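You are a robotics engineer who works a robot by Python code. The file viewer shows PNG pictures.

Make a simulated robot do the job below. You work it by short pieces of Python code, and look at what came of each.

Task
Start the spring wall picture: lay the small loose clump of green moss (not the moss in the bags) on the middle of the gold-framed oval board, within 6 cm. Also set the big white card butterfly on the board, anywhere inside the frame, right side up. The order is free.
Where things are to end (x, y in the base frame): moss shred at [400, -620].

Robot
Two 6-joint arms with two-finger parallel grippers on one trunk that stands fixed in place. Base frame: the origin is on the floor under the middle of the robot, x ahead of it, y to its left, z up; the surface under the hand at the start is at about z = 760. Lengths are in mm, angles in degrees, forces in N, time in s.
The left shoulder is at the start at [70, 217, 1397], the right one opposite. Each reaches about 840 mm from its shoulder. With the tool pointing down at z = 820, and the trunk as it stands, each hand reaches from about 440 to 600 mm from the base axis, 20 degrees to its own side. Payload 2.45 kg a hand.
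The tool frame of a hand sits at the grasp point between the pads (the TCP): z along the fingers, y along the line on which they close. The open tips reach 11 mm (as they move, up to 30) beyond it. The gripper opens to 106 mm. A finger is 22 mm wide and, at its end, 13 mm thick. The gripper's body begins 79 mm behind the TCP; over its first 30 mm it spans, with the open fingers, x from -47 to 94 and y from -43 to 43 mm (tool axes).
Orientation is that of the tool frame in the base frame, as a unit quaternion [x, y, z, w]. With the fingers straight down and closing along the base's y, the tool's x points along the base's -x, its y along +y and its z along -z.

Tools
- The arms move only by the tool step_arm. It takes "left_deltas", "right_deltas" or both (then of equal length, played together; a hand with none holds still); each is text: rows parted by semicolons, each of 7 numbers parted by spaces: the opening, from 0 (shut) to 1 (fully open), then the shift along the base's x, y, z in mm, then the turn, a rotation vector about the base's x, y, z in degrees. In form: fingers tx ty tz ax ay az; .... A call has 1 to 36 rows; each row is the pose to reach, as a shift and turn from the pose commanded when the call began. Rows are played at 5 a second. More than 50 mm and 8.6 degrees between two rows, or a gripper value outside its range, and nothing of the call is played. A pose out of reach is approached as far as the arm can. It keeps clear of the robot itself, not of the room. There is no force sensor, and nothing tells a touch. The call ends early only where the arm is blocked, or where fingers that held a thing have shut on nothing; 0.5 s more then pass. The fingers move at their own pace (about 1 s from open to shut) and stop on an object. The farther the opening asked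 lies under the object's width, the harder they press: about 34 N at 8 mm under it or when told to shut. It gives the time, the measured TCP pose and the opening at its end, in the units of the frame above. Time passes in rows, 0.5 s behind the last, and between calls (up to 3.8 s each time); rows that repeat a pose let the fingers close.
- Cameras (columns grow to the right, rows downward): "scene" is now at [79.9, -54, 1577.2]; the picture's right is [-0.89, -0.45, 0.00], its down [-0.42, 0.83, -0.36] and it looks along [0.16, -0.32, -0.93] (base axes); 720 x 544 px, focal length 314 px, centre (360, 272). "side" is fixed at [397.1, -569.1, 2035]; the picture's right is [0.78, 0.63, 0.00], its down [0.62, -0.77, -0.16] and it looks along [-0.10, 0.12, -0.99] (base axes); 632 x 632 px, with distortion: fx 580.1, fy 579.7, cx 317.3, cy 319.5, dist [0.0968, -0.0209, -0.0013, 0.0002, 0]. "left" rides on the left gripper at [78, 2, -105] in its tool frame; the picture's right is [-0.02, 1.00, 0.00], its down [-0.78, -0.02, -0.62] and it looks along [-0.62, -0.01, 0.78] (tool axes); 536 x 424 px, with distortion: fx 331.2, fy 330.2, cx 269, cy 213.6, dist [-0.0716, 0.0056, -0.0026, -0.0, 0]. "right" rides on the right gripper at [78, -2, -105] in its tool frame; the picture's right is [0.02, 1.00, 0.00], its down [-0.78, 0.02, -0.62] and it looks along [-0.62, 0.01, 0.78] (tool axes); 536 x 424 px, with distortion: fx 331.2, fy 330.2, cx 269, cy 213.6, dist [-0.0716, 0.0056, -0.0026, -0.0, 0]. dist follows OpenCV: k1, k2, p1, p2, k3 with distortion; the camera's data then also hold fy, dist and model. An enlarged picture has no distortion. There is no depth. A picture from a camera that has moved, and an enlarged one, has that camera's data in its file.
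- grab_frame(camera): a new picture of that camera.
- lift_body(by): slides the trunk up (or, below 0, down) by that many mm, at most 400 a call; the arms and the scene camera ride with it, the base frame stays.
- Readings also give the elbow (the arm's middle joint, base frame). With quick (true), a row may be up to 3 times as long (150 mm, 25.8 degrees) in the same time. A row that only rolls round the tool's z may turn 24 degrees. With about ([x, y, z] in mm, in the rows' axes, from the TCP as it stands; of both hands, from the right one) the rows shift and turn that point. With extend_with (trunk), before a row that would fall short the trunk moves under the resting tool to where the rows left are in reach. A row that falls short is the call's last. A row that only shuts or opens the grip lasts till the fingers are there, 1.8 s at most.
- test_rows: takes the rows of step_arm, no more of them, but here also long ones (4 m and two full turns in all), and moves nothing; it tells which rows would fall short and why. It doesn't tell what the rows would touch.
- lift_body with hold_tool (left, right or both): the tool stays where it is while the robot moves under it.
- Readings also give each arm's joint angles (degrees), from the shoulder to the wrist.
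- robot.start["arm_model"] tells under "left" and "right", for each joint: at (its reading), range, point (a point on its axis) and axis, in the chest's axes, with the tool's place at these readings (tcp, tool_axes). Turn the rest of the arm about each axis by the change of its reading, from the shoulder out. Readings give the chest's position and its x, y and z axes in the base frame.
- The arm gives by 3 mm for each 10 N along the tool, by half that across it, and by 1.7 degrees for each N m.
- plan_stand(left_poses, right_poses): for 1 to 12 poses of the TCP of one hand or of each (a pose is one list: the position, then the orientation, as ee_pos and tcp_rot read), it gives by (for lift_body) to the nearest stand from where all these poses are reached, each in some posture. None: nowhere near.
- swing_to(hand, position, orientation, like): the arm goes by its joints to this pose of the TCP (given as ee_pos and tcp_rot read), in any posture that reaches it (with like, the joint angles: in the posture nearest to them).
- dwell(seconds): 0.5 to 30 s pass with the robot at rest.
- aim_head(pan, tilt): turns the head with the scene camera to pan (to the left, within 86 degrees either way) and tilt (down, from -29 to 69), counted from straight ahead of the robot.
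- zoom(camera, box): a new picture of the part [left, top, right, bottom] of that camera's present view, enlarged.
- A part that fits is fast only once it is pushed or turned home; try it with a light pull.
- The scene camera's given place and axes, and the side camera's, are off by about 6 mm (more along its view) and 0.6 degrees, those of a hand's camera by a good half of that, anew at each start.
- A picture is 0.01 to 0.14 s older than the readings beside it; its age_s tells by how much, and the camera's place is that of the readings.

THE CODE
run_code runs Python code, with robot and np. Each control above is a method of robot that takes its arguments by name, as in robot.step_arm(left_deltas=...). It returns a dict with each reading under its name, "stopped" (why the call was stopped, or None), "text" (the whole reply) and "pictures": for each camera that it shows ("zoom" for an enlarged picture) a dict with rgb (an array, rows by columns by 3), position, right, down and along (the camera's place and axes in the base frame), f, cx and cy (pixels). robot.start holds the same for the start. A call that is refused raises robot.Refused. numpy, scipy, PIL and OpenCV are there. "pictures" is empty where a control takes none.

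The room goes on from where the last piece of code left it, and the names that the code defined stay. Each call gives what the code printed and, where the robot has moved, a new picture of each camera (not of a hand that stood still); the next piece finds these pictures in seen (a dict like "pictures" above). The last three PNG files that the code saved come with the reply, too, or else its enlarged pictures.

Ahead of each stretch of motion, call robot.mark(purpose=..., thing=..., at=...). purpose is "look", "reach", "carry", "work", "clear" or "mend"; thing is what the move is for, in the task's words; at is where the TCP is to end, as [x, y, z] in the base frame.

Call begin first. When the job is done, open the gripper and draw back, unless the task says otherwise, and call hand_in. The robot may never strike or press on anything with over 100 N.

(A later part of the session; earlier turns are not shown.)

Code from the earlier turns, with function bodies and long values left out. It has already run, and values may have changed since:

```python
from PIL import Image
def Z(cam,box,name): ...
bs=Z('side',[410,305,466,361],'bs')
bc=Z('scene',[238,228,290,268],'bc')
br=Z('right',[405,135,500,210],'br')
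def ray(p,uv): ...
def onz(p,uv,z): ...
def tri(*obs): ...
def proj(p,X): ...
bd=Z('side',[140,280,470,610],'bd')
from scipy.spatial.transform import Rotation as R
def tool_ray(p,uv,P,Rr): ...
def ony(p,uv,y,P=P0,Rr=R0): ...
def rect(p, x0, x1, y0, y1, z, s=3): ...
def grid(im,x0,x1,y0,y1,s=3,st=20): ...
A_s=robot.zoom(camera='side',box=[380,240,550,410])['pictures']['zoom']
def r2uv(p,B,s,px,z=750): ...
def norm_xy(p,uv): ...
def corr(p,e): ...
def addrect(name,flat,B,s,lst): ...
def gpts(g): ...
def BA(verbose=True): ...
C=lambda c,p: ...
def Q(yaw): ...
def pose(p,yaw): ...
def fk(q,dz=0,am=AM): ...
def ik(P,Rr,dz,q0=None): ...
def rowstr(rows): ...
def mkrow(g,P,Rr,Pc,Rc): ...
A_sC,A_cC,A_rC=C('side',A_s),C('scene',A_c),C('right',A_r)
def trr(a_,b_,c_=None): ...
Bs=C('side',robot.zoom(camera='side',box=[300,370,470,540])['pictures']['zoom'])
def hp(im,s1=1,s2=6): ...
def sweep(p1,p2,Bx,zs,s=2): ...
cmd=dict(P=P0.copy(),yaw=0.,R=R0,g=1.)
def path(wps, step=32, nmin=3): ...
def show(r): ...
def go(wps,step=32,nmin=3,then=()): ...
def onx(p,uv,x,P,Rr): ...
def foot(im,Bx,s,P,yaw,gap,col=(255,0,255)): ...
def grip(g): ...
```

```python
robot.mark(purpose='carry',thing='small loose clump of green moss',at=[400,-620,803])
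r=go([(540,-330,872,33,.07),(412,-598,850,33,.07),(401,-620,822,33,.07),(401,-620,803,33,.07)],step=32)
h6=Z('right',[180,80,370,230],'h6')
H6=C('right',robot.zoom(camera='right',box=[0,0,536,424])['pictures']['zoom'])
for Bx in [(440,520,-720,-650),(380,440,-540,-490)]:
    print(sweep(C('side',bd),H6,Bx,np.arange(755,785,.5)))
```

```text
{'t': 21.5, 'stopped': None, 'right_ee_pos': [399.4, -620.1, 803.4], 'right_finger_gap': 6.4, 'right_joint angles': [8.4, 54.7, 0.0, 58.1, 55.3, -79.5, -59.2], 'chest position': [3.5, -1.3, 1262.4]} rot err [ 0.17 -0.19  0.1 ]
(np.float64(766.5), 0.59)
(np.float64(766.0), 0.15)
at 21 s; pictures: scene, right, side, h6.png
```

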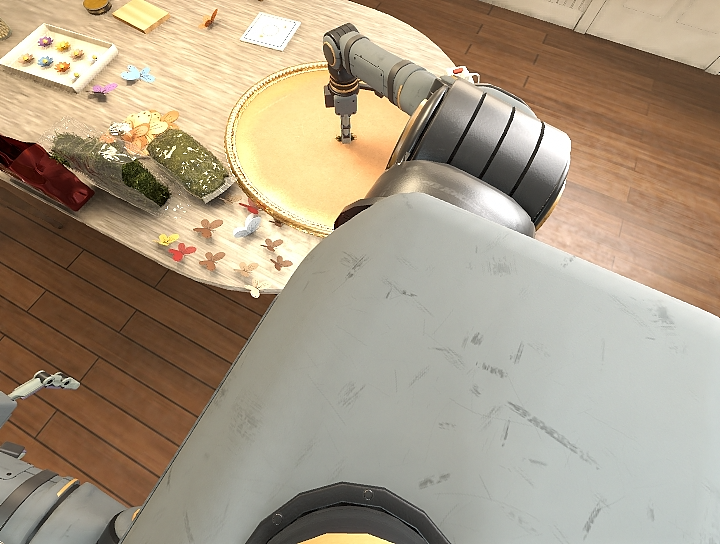

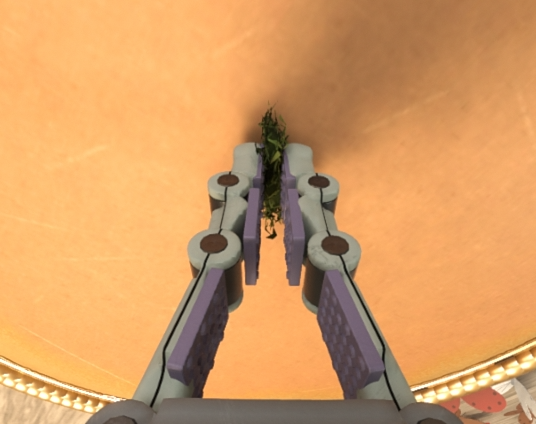

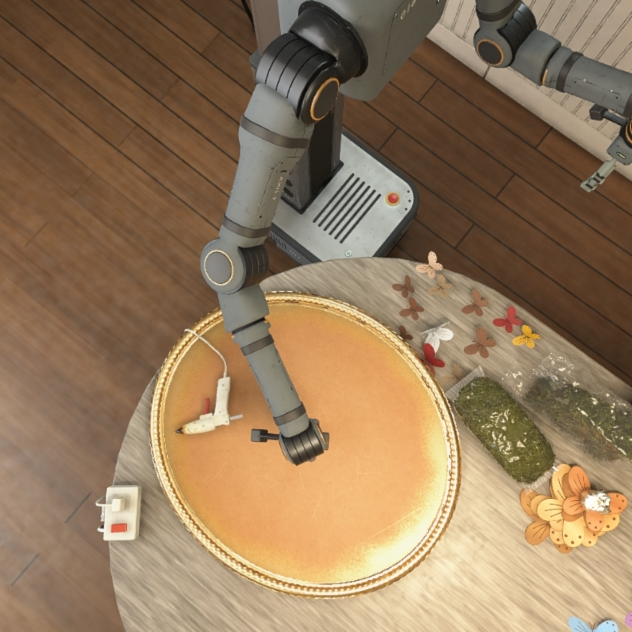

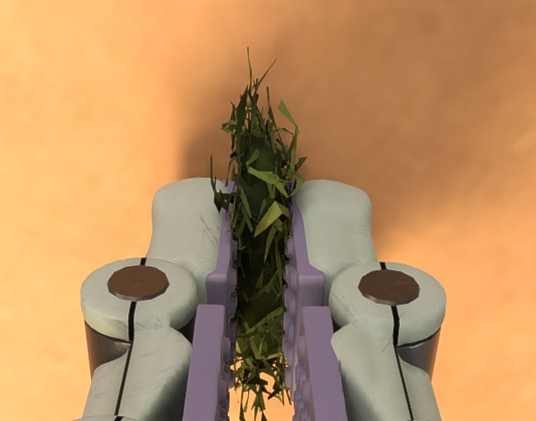

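```python
bc2=Z('scene',[218,196,278,242],'bc2')
bsC,bcC,brC=C('side',bs),C('scene',bc),C('right',br)
print('hind tip',tri((bsC,(457,189)),(bcC,(198,430)),(brC,(455,272))))
print('antenna',tri((bsC,(148,372)),(bcC,(489,289)),(brC,(156,105))))
print('flat notch',tri((bsC,(328,373)),(bcC,(319,316))))
print('raised notch',tri((bsC,(303,257)),(bcC,(343,354))))
print('body rear',tri((bsC,(332,258)),(bcC,(325,418))))
print('body front',tri((bsC,(210,310)),(bcC,(440,348)),(brC,(228,118))))
print('fore tip',tri((bsC,(120,327)),(bcC,(503,212))))
print('fore vein',tri((bcC,(459,244)),(brC,(268,164))))
B4=(400,550,-340,-190)
ims=[grid(rect(p,*B4,759,4),*B4,s=4,st=10) for p in (A_sC,A_cC)]
Image.fromarray(np.hstack(ims)).save('cmp.png')
```

```text
hind tip (array([ 488.8, -232.9,  784.1]), [0.5, 0.9, 0.7])
antenna (array([ 465.4, -293.6,  758.6]), [0.3, 0.3, 0.2])
flat notch (array([ 493.2, -271.8,  758.9]), [0.1, 0.1])
raised notch (array([ 474.2, -261.5,  778.8]), [0.2, 0.2])
body rear (array([ 480. , -252.9,  757.5]), [0.4, 0.4])
body front (array([ 467.4, -277. ,  759. ]), [0.7, 0.9, 0.5])
fore tip (array([ 454.1, -298.5,  796.7]), [0.1, 0.1])
fore vein (array([ 458.5, -288.6,  795.6]), [0.0, 0.0])
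at 21 s; pictures: bc2.png, cmp.png
```

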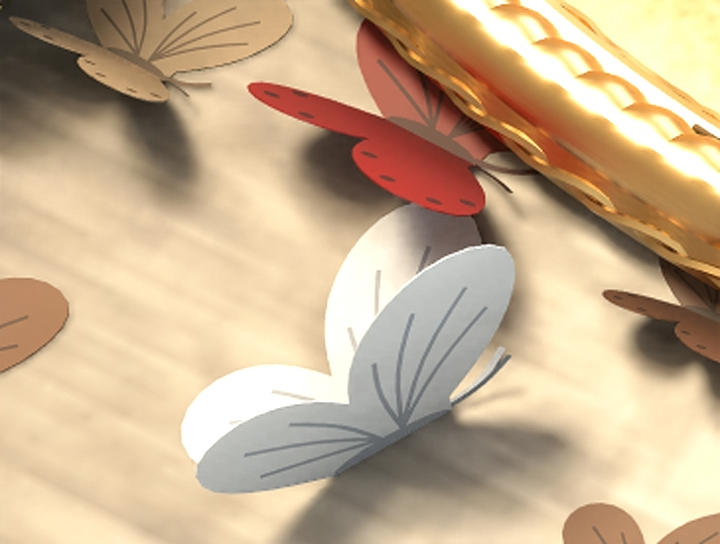

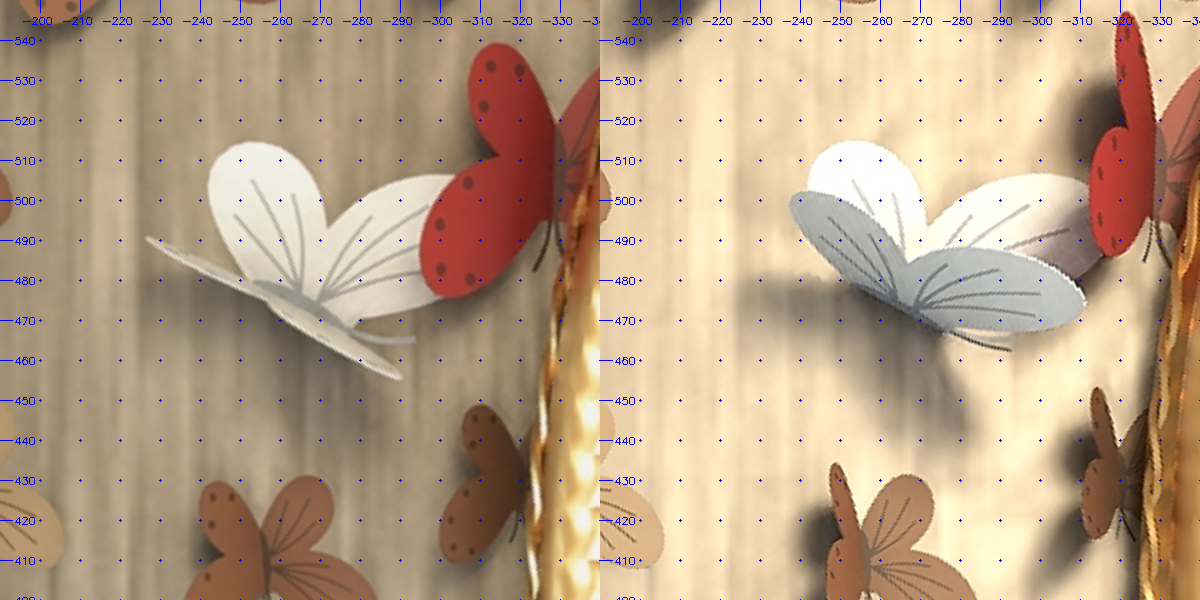

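```python
robot.mark(purpose='carry',thing='small loose clump of green moss',at=[400,-620,800])
r=go([(401,-620,799.5,33,.07)],nmin=1)
robot.mark(purpose='clear',thing='small loose clump of green moss',at=[400,-620,800])
r=grip(.45)
h7=Z('right',[180,80,370,230],'h7')
wps=[(402,-616,835,34,.45),(420,-520,860,43,.4),(464,-300,862,60,.26),(470,-271,848,62,.26)]
t=robot.test_rows(right_deltas=rowstr(path(wps)[0]))['text'];print(t)
if 'every row is in reach' in t and r['right_finger_gap']>40:
    robot.mark(purpose='reach',thing='big white card butterfly',at=[470,-271,848])
    r=go(wps)
    h8=Z('right',[170,30,380,230],'h8')
```

```text
{'t': 22.0, 'stopped': None, 'right_ee_pos': [399.2, -619.8, 800.8], 'right_finger_gap': 6.4, 'right_joint angles': [8.4, 54.5, 0.0, 57.8, 55.2, -79.2, -59.3], 'chest position': [3.5, -1.3, 1262.4]} rot err [ 0.17 -0.19  0.1 ]
{'t': 22.9, 'stopped': None, 'right_ee_pos': [399.3, -619.6, 800.8], 'right_finger_gap': 47.9, 'right_joint angles': [8.6, 54.4, 0.0, 57.6, 55.0, -79.4, -59.5], 'chest position': [3.5, -1.2, 1262.4]} rot err [ 0.14 -0.08  0.24]
every row is in reach
{'t': 27.6, 'stopped': None, 'right_ee_pos': [467.2, -271.9, 848.6], 'right_finger_gap': 27.1, 'right_joint angles': [10.6, 11.7, 0.0, 100.2, 12.4, -110.5, -59.8], 'chest position': [3.1, -0.9, 1261.3]} rot err [-0.04 -0.16  0.01]
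at 28 s; pictures: scene, right, side, h7.png, h8.png
```

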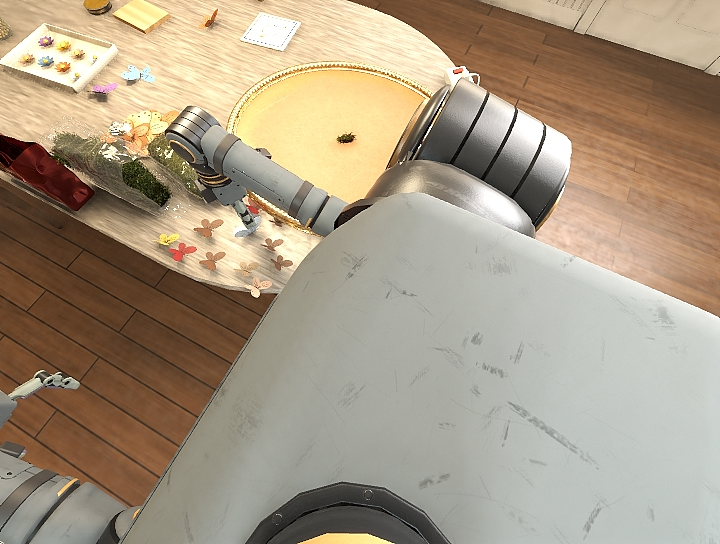

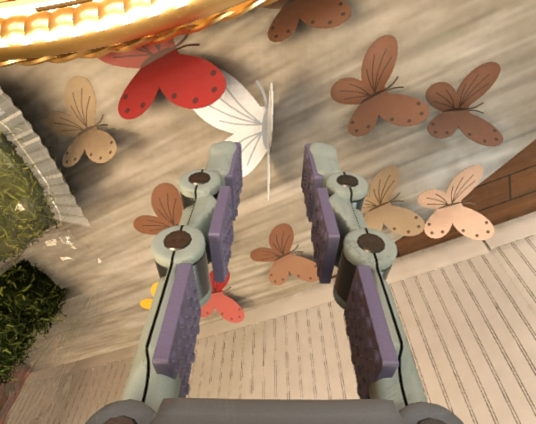

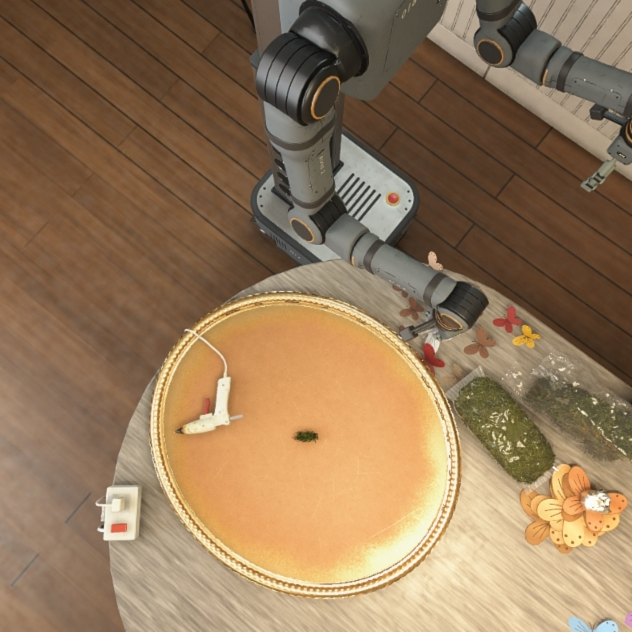

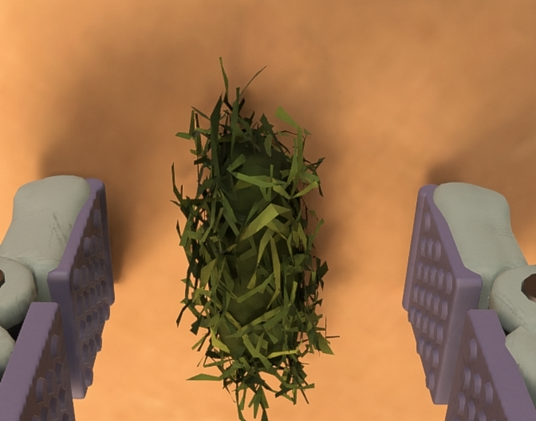

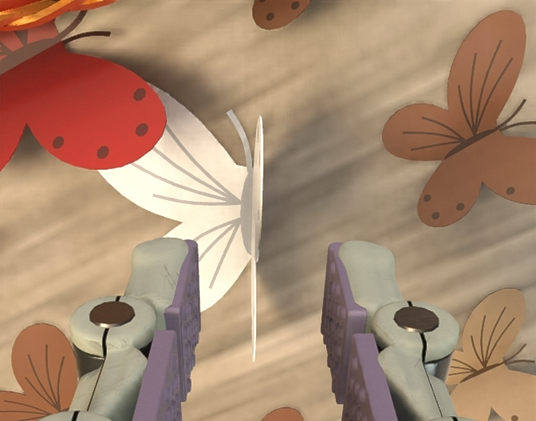

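```python
P2=np.array(r['right_ee_pos']);R2=R.from_quat(r['right_tcp_rot']);h8C=C('right',h8)
for n,uv,z in [('hind tip',(254,360),784),('fore tip',(260,117),796),('antenna',(229,110),759),('flat notch',(181,221),759),('notch/top',(258,255),790)]:
    X=onz(h8C,uv,z);print(n,X.round(1),R2.inv().apply(X-P2).round(1))
for uv in [(198,243),(329,245)]: print(onx(h8C,uv,10.5,P2,R2))
print('moss at',onz(C('side',seen['side']),(306,436),774).round(1))
```

```text
hind tip [ 489.5 -234.3  784. ] [-43.7  -1.9  64.6]
fore tip [ 454.6 -299.9  796. ] [30.6 -1.9 52.6]
antenna [ 466.1 -295.2  759. ] [21.2 -9.8 89.6]
flat notch [ 494.  -273.6  759. ] [-11.  -24.2  89.7]
notch/top [ 471.4 -267.6  790. ] [-5.7 -1.5 58.6]
[ 10.5 -14.7  32.4]
[10.5 13.2 32.5]
moss at [ 398.9 -620.4  774. ]
at 28 s; pictures: none, as the robot has not moved
```

```python
robot.mark(purpose='reach',thing='big white card butterfly',at=[470,-272,798])
r=go([(470.8,-271.4,798,62,.26)],step=16)
h9=Z('right',[170,30,380,230],'h9')
c9=Z('scene',[210,186,286,244],'c9')
```

```text
{'t': 28.9, 'stopped': None, 'right_ee_pos': [469.2, -272.1, 797.5], 'right_finger_gap': 27.1, 'right_joint angles': [9.0, 10.3, 0.0, 93.4, 10.5, -102.2, -61.4], 'chest position': [3.2, -0.9, 1261.3]} rot err [0.   0.   0.01]
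at 29 s; pictures: scene, right, side, h9.png, c9.png
```

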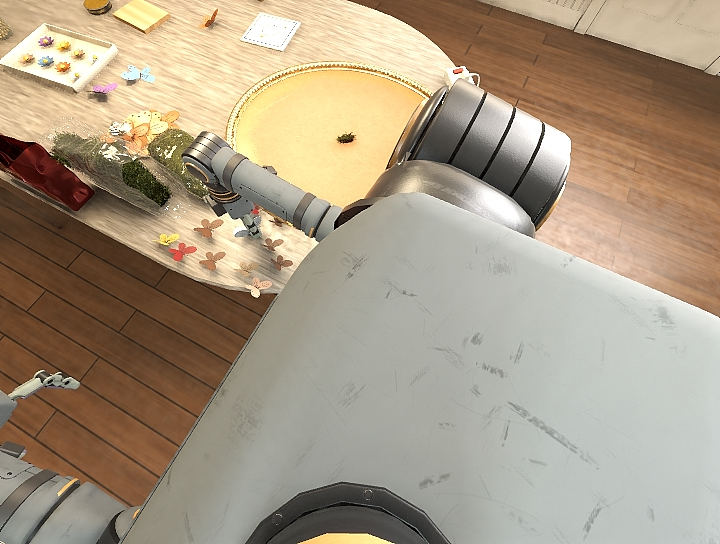

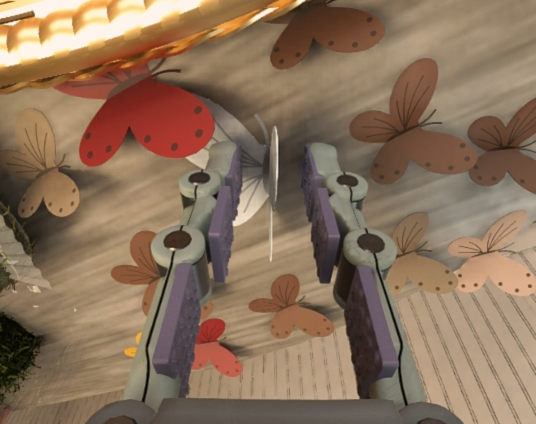

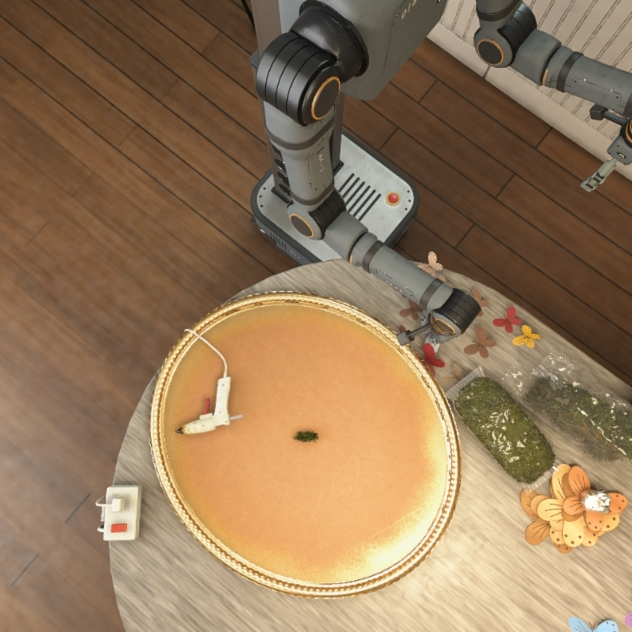

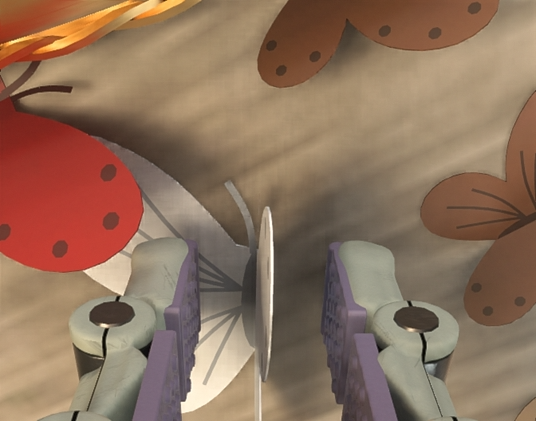

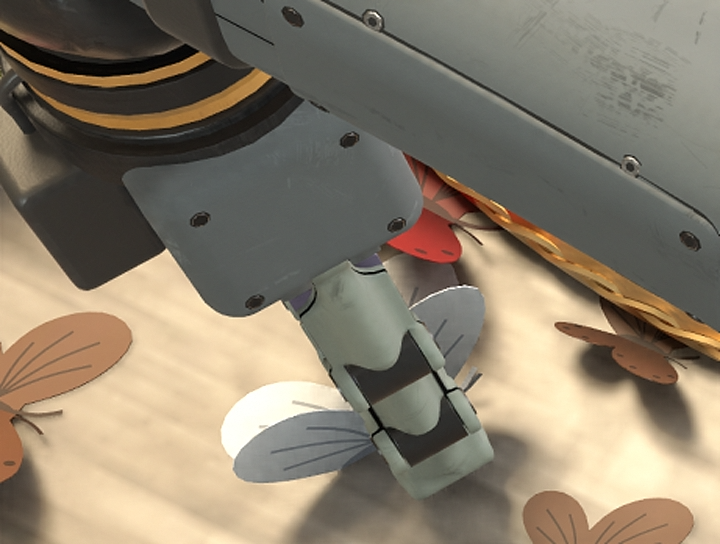

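```python
r=grip(0)
h10=Z('right',[170,70,380,270],'h10')
```

```text
{'t': 29.9, 'stopped': None, 'right_ee_pos': [468.8, -272.8, 798.2], 'right_finger_gap': 0.6, 'right_joint angles': [8.8, 10.5, 0.0, 93.6, 10.7, -102.1, -61.3], 'chest position': [3.1, -0.9, 1261.3]} rot err [ 0.06 -0.1   0.01]
at 30 s; pictures: scene, right, side, h10.png
```

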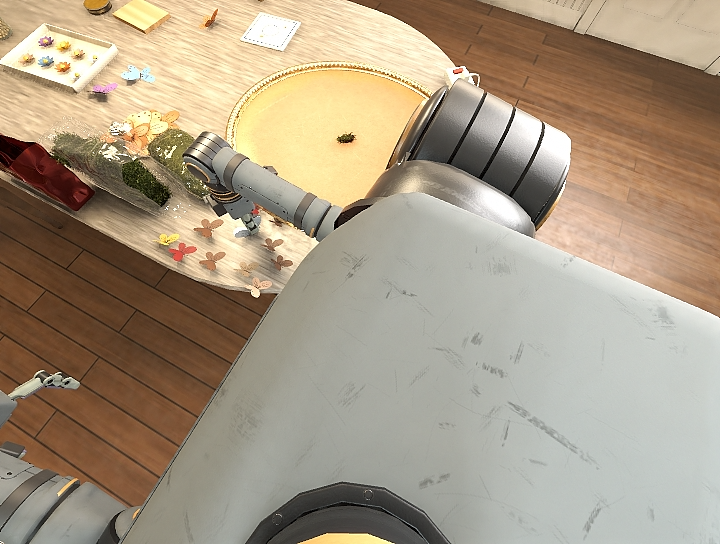

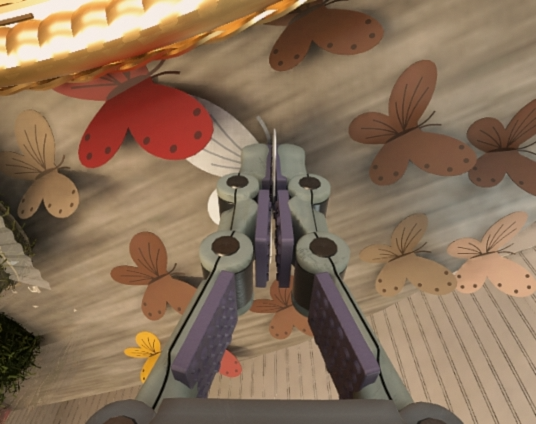

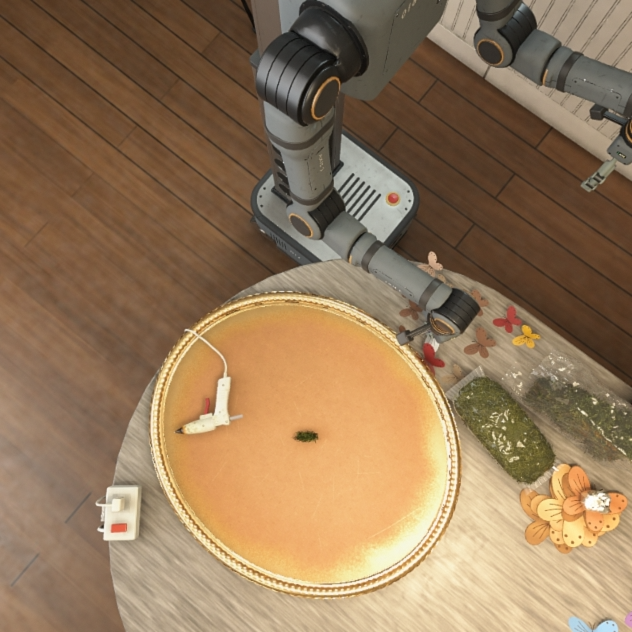

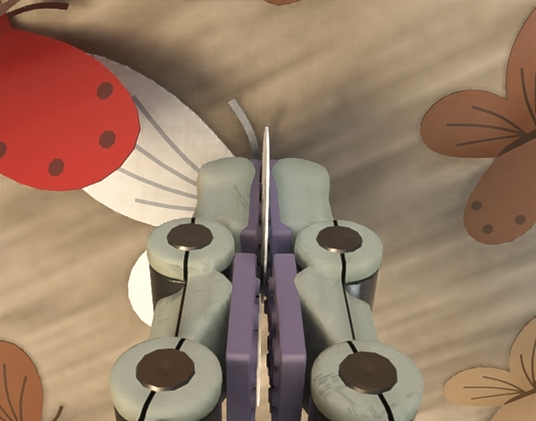

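```python
wps=[(470.8,-262,802,62,0),(471,-247,807,62,0),(472,-241,824,62,0),(476,-243,858,62,0)]
t=robot.test_rows(right_deltas=rowstr(path(wps,step=13)[0]))['text'];print(t)
if 'every row is in reach' in t:
    robot.mark(purpose='carry',thing='big white card butterfly',at=[460,-510,807])
    r=go(wps,step=13)
    h11=Z('right',[170,70,380,270],'h11')
    c11=Z('scene',[195,180,295,255],'c11')
```

```text
every row is in reach
{'t': 31.9, 'stopped': None, 'right_ee_pos': [473.8, -243.9, 857.7], 'right_finger_gap': 0.6, 'right_joint angles': [12.3, 5.9, 0.0, 100.6, 6.4, -112.6, -60.8], 'chest position': [3.2, -0.7, 1261.3]} rot err [0.26 0.02 0.01]
at 32 s; pictures: scene, right, side, h11.png, c11.png
```

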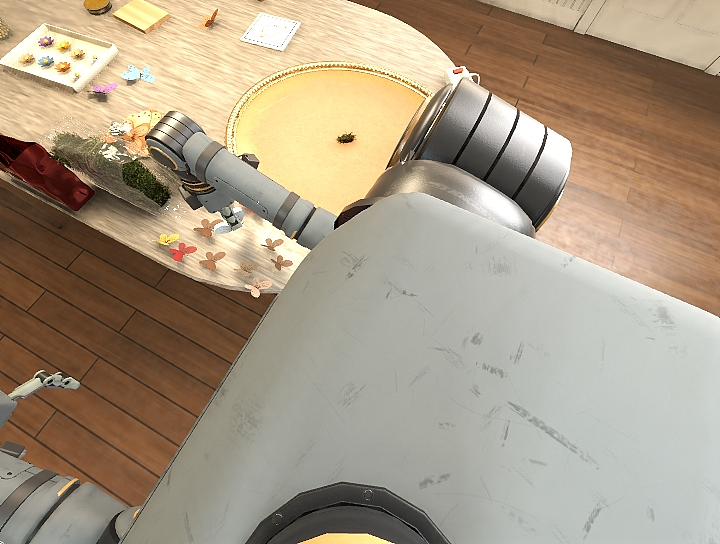

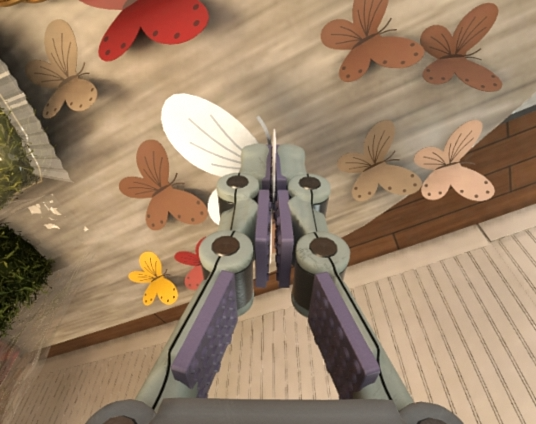

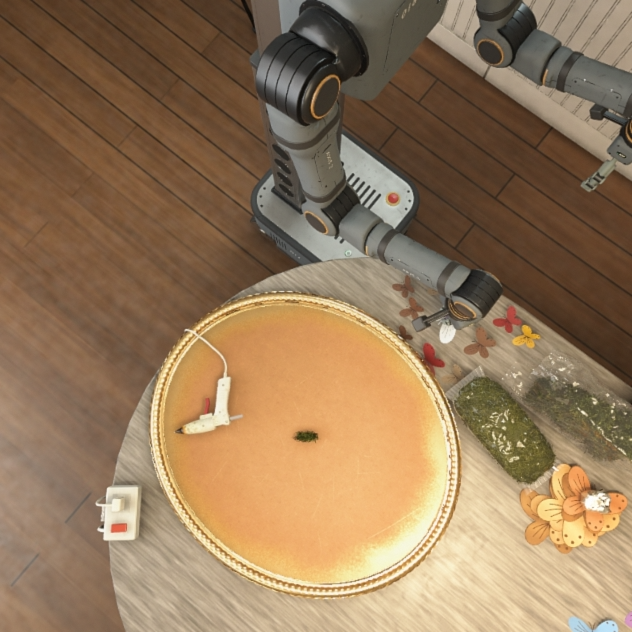

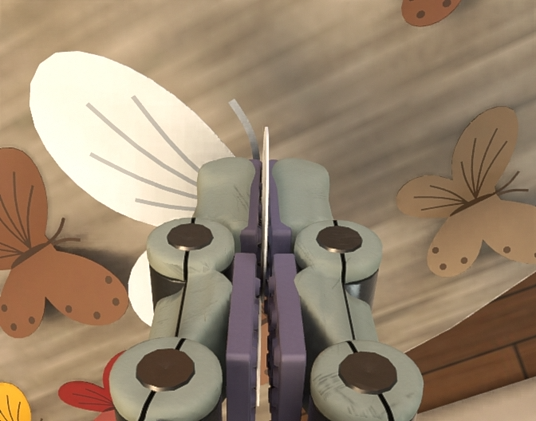

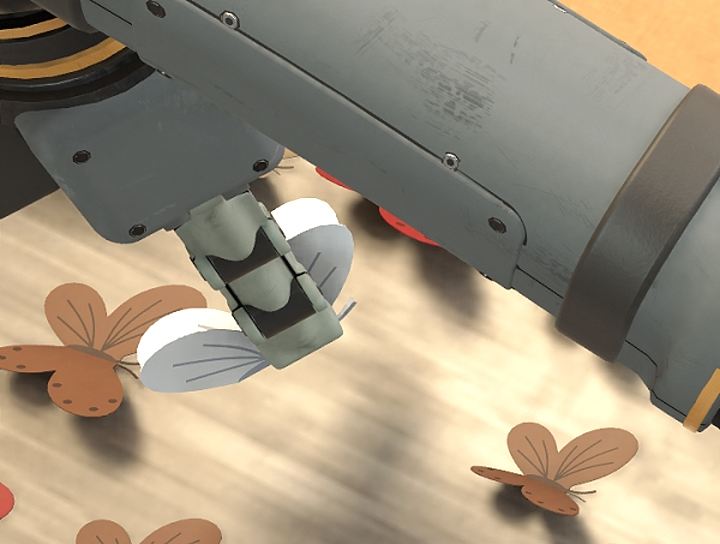

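```python
wps=[(476,-300,866,62,0),(464,-470,856,62,0),(461,-500,828,62,0),(461,-500,807.5,62,0)]
t=robot.test_rows(right_deltas=rowstr(path(wps,step=26)[0]))['text'];print(t)
if 'every row is in reach' in t:
    robot.mark(purpose='carry',thing='big white card butterfly',at=[460,-500,807])
    r=go(wps,step=26)
    h12=Z('right',[170,70,380,270],'h12')
    u=proj(C('scene',robot.grab_frame(camera='scene')['pictures']['scene']),np.array([460,-500,780.]))[0]
    c12=Z('scene',[int(u[0]-36),int(u[1]-27),int(u[0]+36),int(u[1]+27)],'c12')
    H12=C('right',robot.zoom(camera='right',box=[0,0,536,424])['pictures']['zoom'])
    for Bx in [(470,540,-620,-560),(350,410,-570,-510)]:
        print(sweep(Bs,H12,Bx,np.arange(755,785,.5)))
```

```text
every row is in reach
{'t': 35.3, 'stopped': None, 'right_ee_pos': [459.0, -501.2, 807.4], 'right_finger_gap': 0.6, 'right_joint angles': [11.9, 42.6, 0.0, 72.9, 41.6, -89.0, -73.5], 'chest position': [4.7, -1.7, 1261.1]} rot err [0.26 0.02 0.01]
(np.float64(779.5), 0.05)
(np.float64(780.5), -0.03)
at 35 s; pictures: scene, right, side, h12.png, c12.png
```

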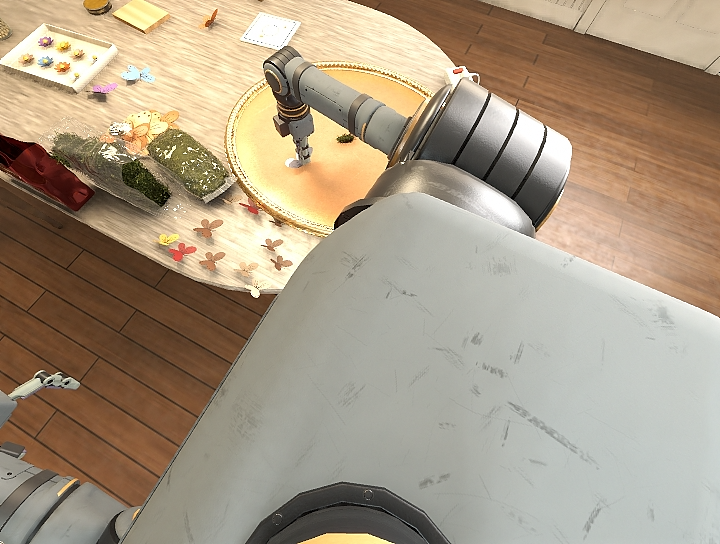

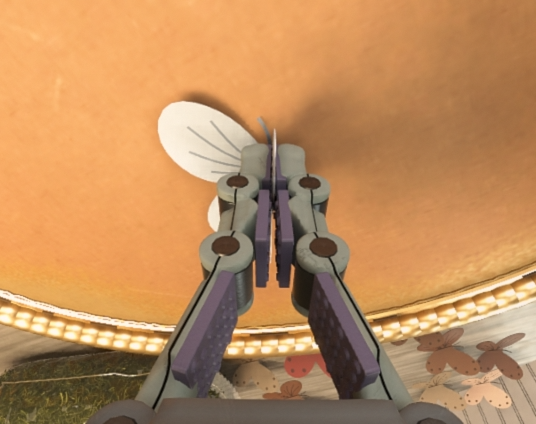

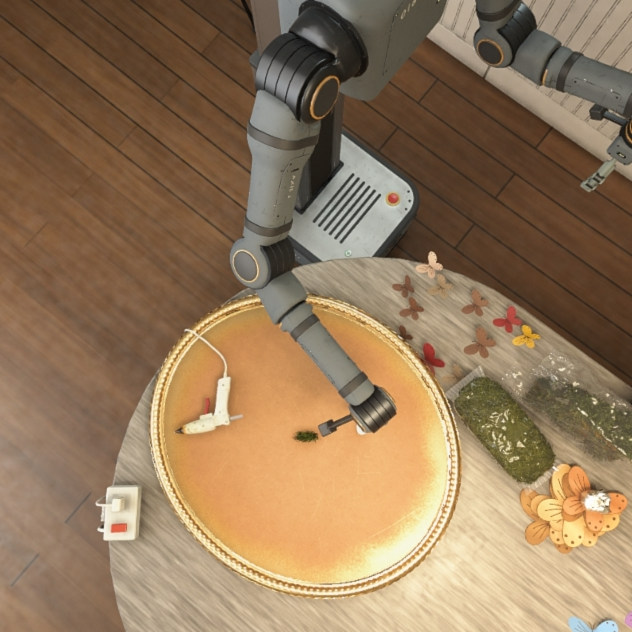

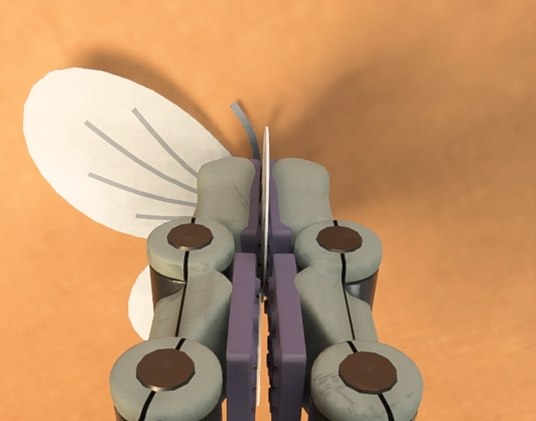

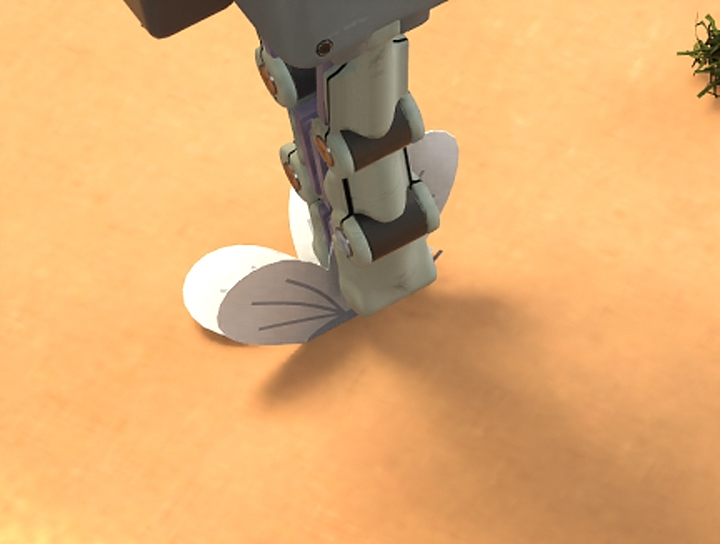

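```python
robot.mark(purpose='clear',thing='big white card butterfly',at=[460,-500,807])
r=grip(.35)
h13=Z('right',[170,70,380,270],'h13')
c13=Z('scene',[int(u[0]-36),int(u[1]-27),int(u[0]+36),int(u[1]+27)],'c13')
```

```text
{'t': 36.9, 'stopped': None, 'right_ee_pos': [459.1, -500.6, 808.9], 'right_finger_gap': 37.1, 'right_joint angles': [11.9, 42.5, 0.0, 73.0, 41.6, -89.1, -73.4], 'chest position': [4.7, -1.7, 1261.1]} rot err [0.26 0.02 0.01]
at 37 s; pictures: scene, right, side, h13.png, c13.png
```

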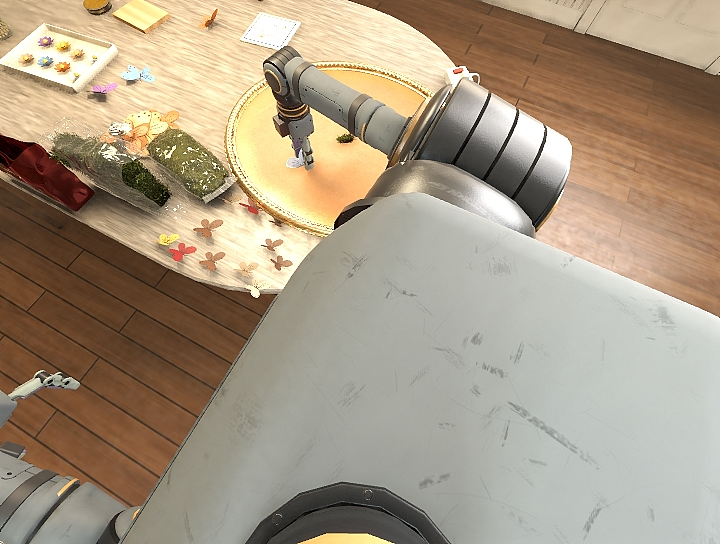

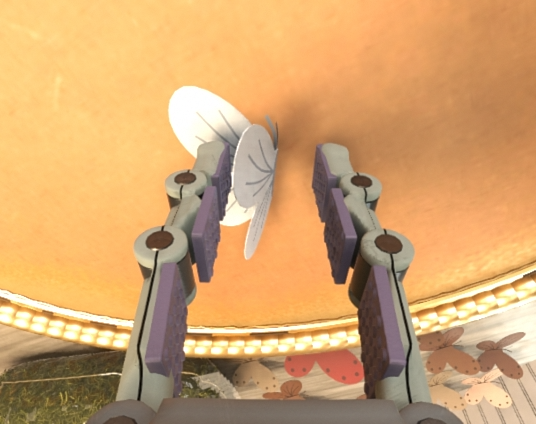

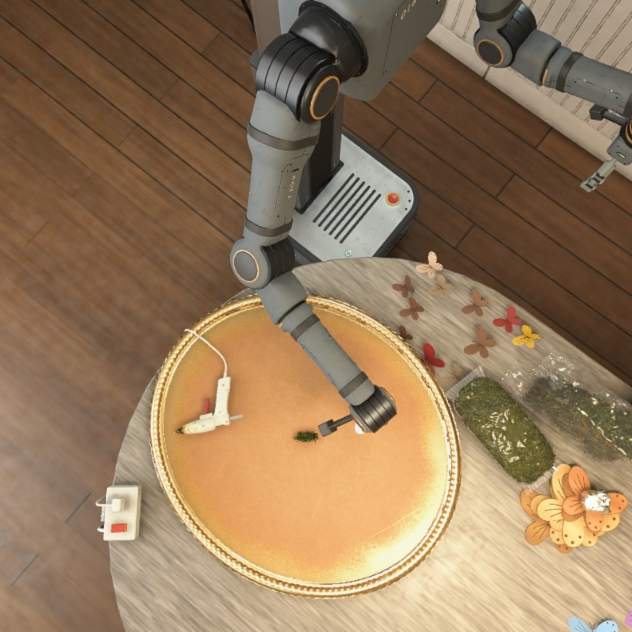

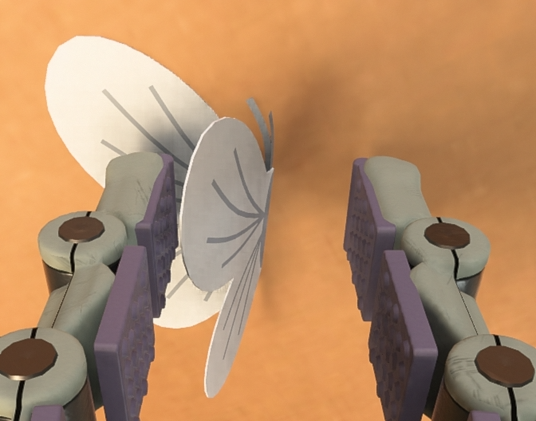

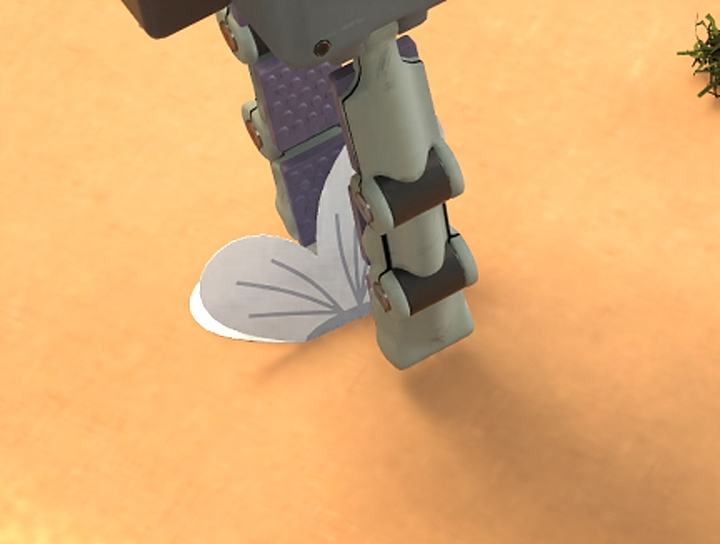

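```python
wps=[(462,-500.5,830,62,.55),(462,-500.5,870,62,.8),(425,-470,925,62,1)]
t=robot.test_rows(right_deltas=rowstr(path(wps,step=24)[0]))['text'];print(t)
if 'every row is in reach' in t:
    robot.mark(purpose='clear',thing='big white card butterfly',at=[425,-470,925])
    r=go(wps,step=24)
    c14=Z('scene',[int(u[0]-30),int(u[1]-23),int(u[0]+30),int(u[1]+23)],'c14')
    s14=Z('side',[285,370,405,490],'s14')
    h14=Z('right',[190,0,340,120],'h14')
```

```text
every row is in reach
{'t': 39.8, 'stopped': None, 'right_ee_pos': [423.7, -471.0, 925.3], 'right_finger_gap': 105.5, 'right_joint angles': [-1.6, 67.0, 0.0, 99.2, 67.1, -91.7, -53.5], 'chest position': [4.5, -1.9, 1261.1]} rot err [ 0.22 -0.14  0.01]
at 40 s; pictures: scene, right, side, c14.png, s14.png, h14.png
```

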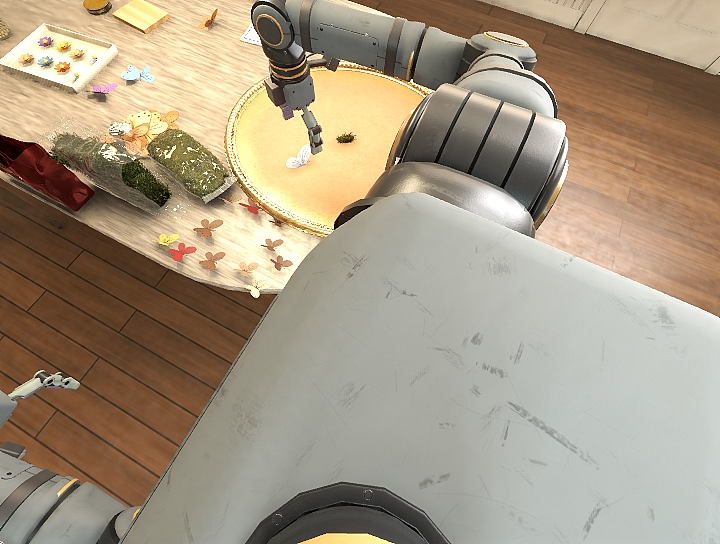

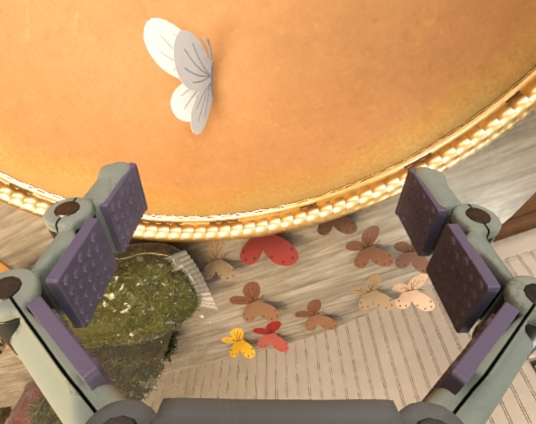

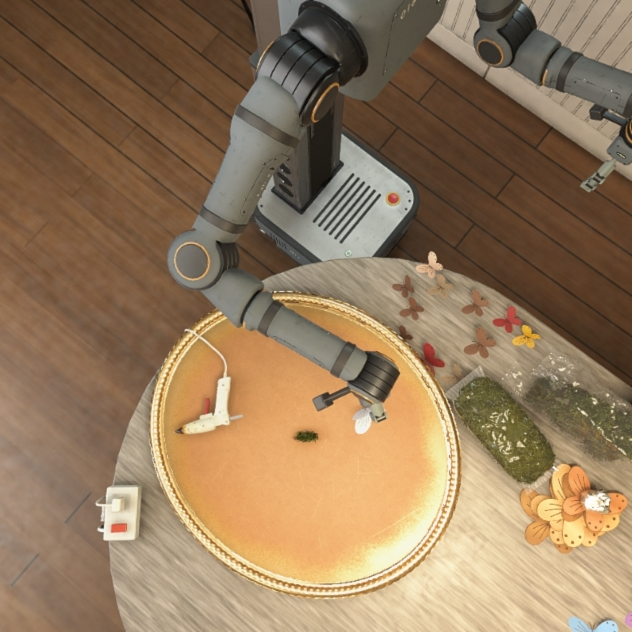

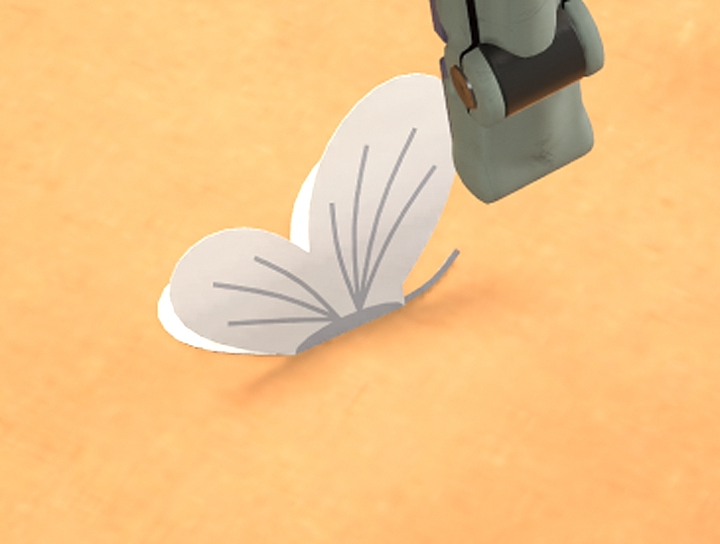

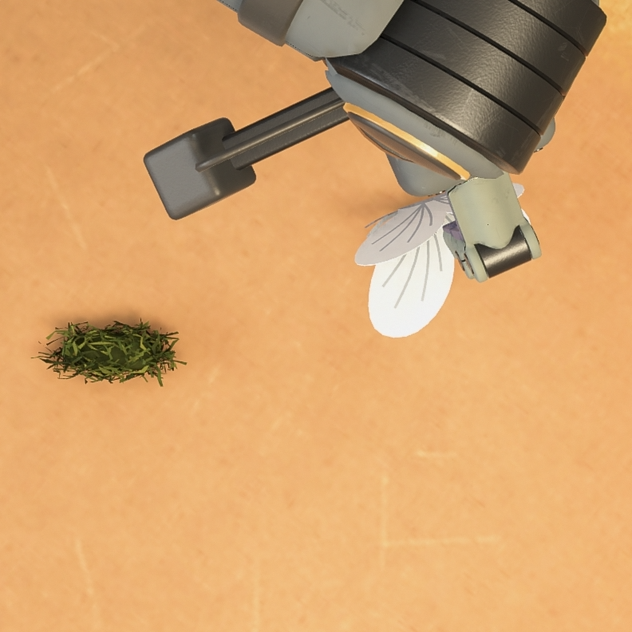

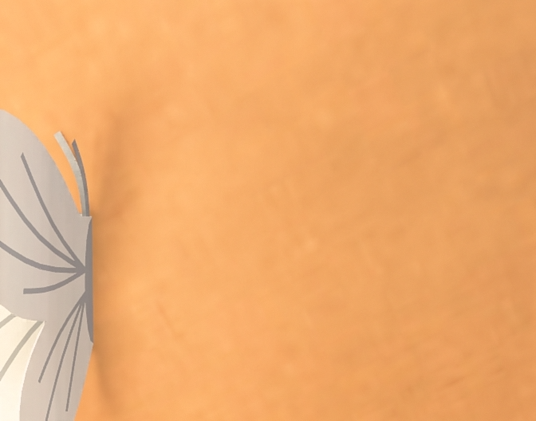

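```python
h15=Z('right',[110,10,270,140],'h15')
c14C,s14C,h14C=C('scene',c14),C('side',s14),C('right',h14)
print('moss',onz(s14C,(110,352),775).round(1))
V=[tri((c14C,(435,166)),(h14C,(22,154))),tri((c14C,(331,204)),(h14C,(24,291))),tri((c14C,(255,258)),(h14C,(39,382))),tri((c14C,(229,324)),(h14C,(66,411))),tri((c14C,(403,303)),(h14C,(92,216))),tri((c14C,(297,353)),(h14C,(93,342)))]
for v in V: print(v)
X=np.array([v[0] for v in V]);n=np.linalg.svd(X-X.mean(0))[2][2];print('normal',n,np.degrees(np.arcsin(abs(n[2]))))
A2=robot.zoom(camera='side',box=[380,240,550,410])['pictures']['zoom']
Image.fromarray(np.hstack([A_s['rgb'],A2['rgb']])).save('ba.png')
```

```text
moss [ 399.3 -621.4  775. ]
(array([ 453.8, -523.2,  793.5]), [0.3, 0.3])
(array([ 467.7, -502.5,  794.9]), [0.4, 0.4])
(array([ 477.1, -484.7,  791.1]), [0.3, 0.3])
(array([ 479.4, -473.6,  780.3]), [0.2, 0.2])
(array([ 454.6, -504.4,  768.5]), [0.7, 0.7])
(array([ 468.9, -481.4,  768.3]), [0.2, 0.2])
normal [ 0.78975321 -0.50001635 -0.35534985] 20.814887594376966
at 40 s; pictures: h15.png, ba.png
```

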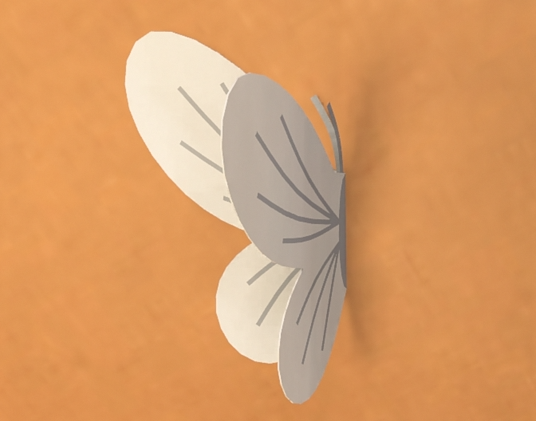

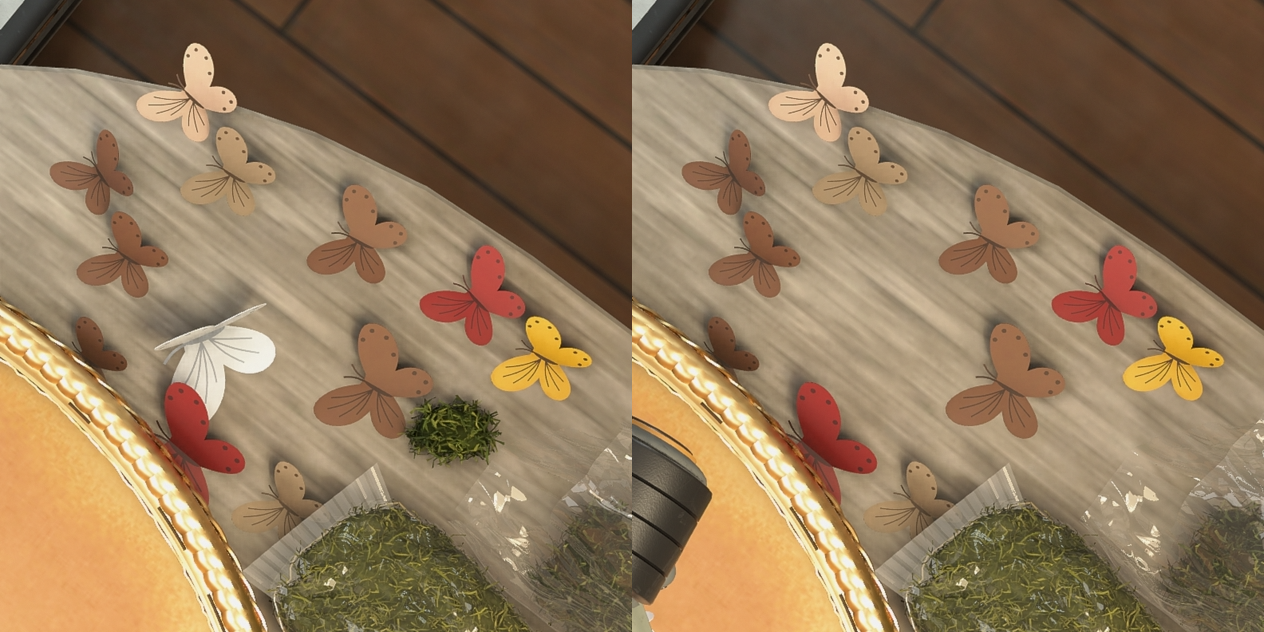

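```python
h15C=C('right',h15);h13C=C('right',h13)
for a_,b_ in [((383,287),(222,83)),((394,308),(179,88)),((422,301),(181,143))]: print('flat wing',tri((s14C,a_),(h15C,b_)))
print('raised veins now, as seen from the release pose',proj(h13C,X[:2]).round(0),'seen then: (235,150),(207,241)')
```

```text
flat wing (array([ 469.6, -532.3,  765. ]), [0.7, 0.7])
flat wing (array([ 478.1, -536.1,  767.8]), [0.6, 0.6])
flat wing (array([ 485.4, -526.7,  766.7]), [0.6, 0.6])
raised veins now, as seen from the release pose [[235. 152.]
 [222. 268.]] seen then: (235,150),(207,241)
at 40 s; pictures: none, as the robot has not moved
```

Request:
hand_in()

```text
Handed in.
```

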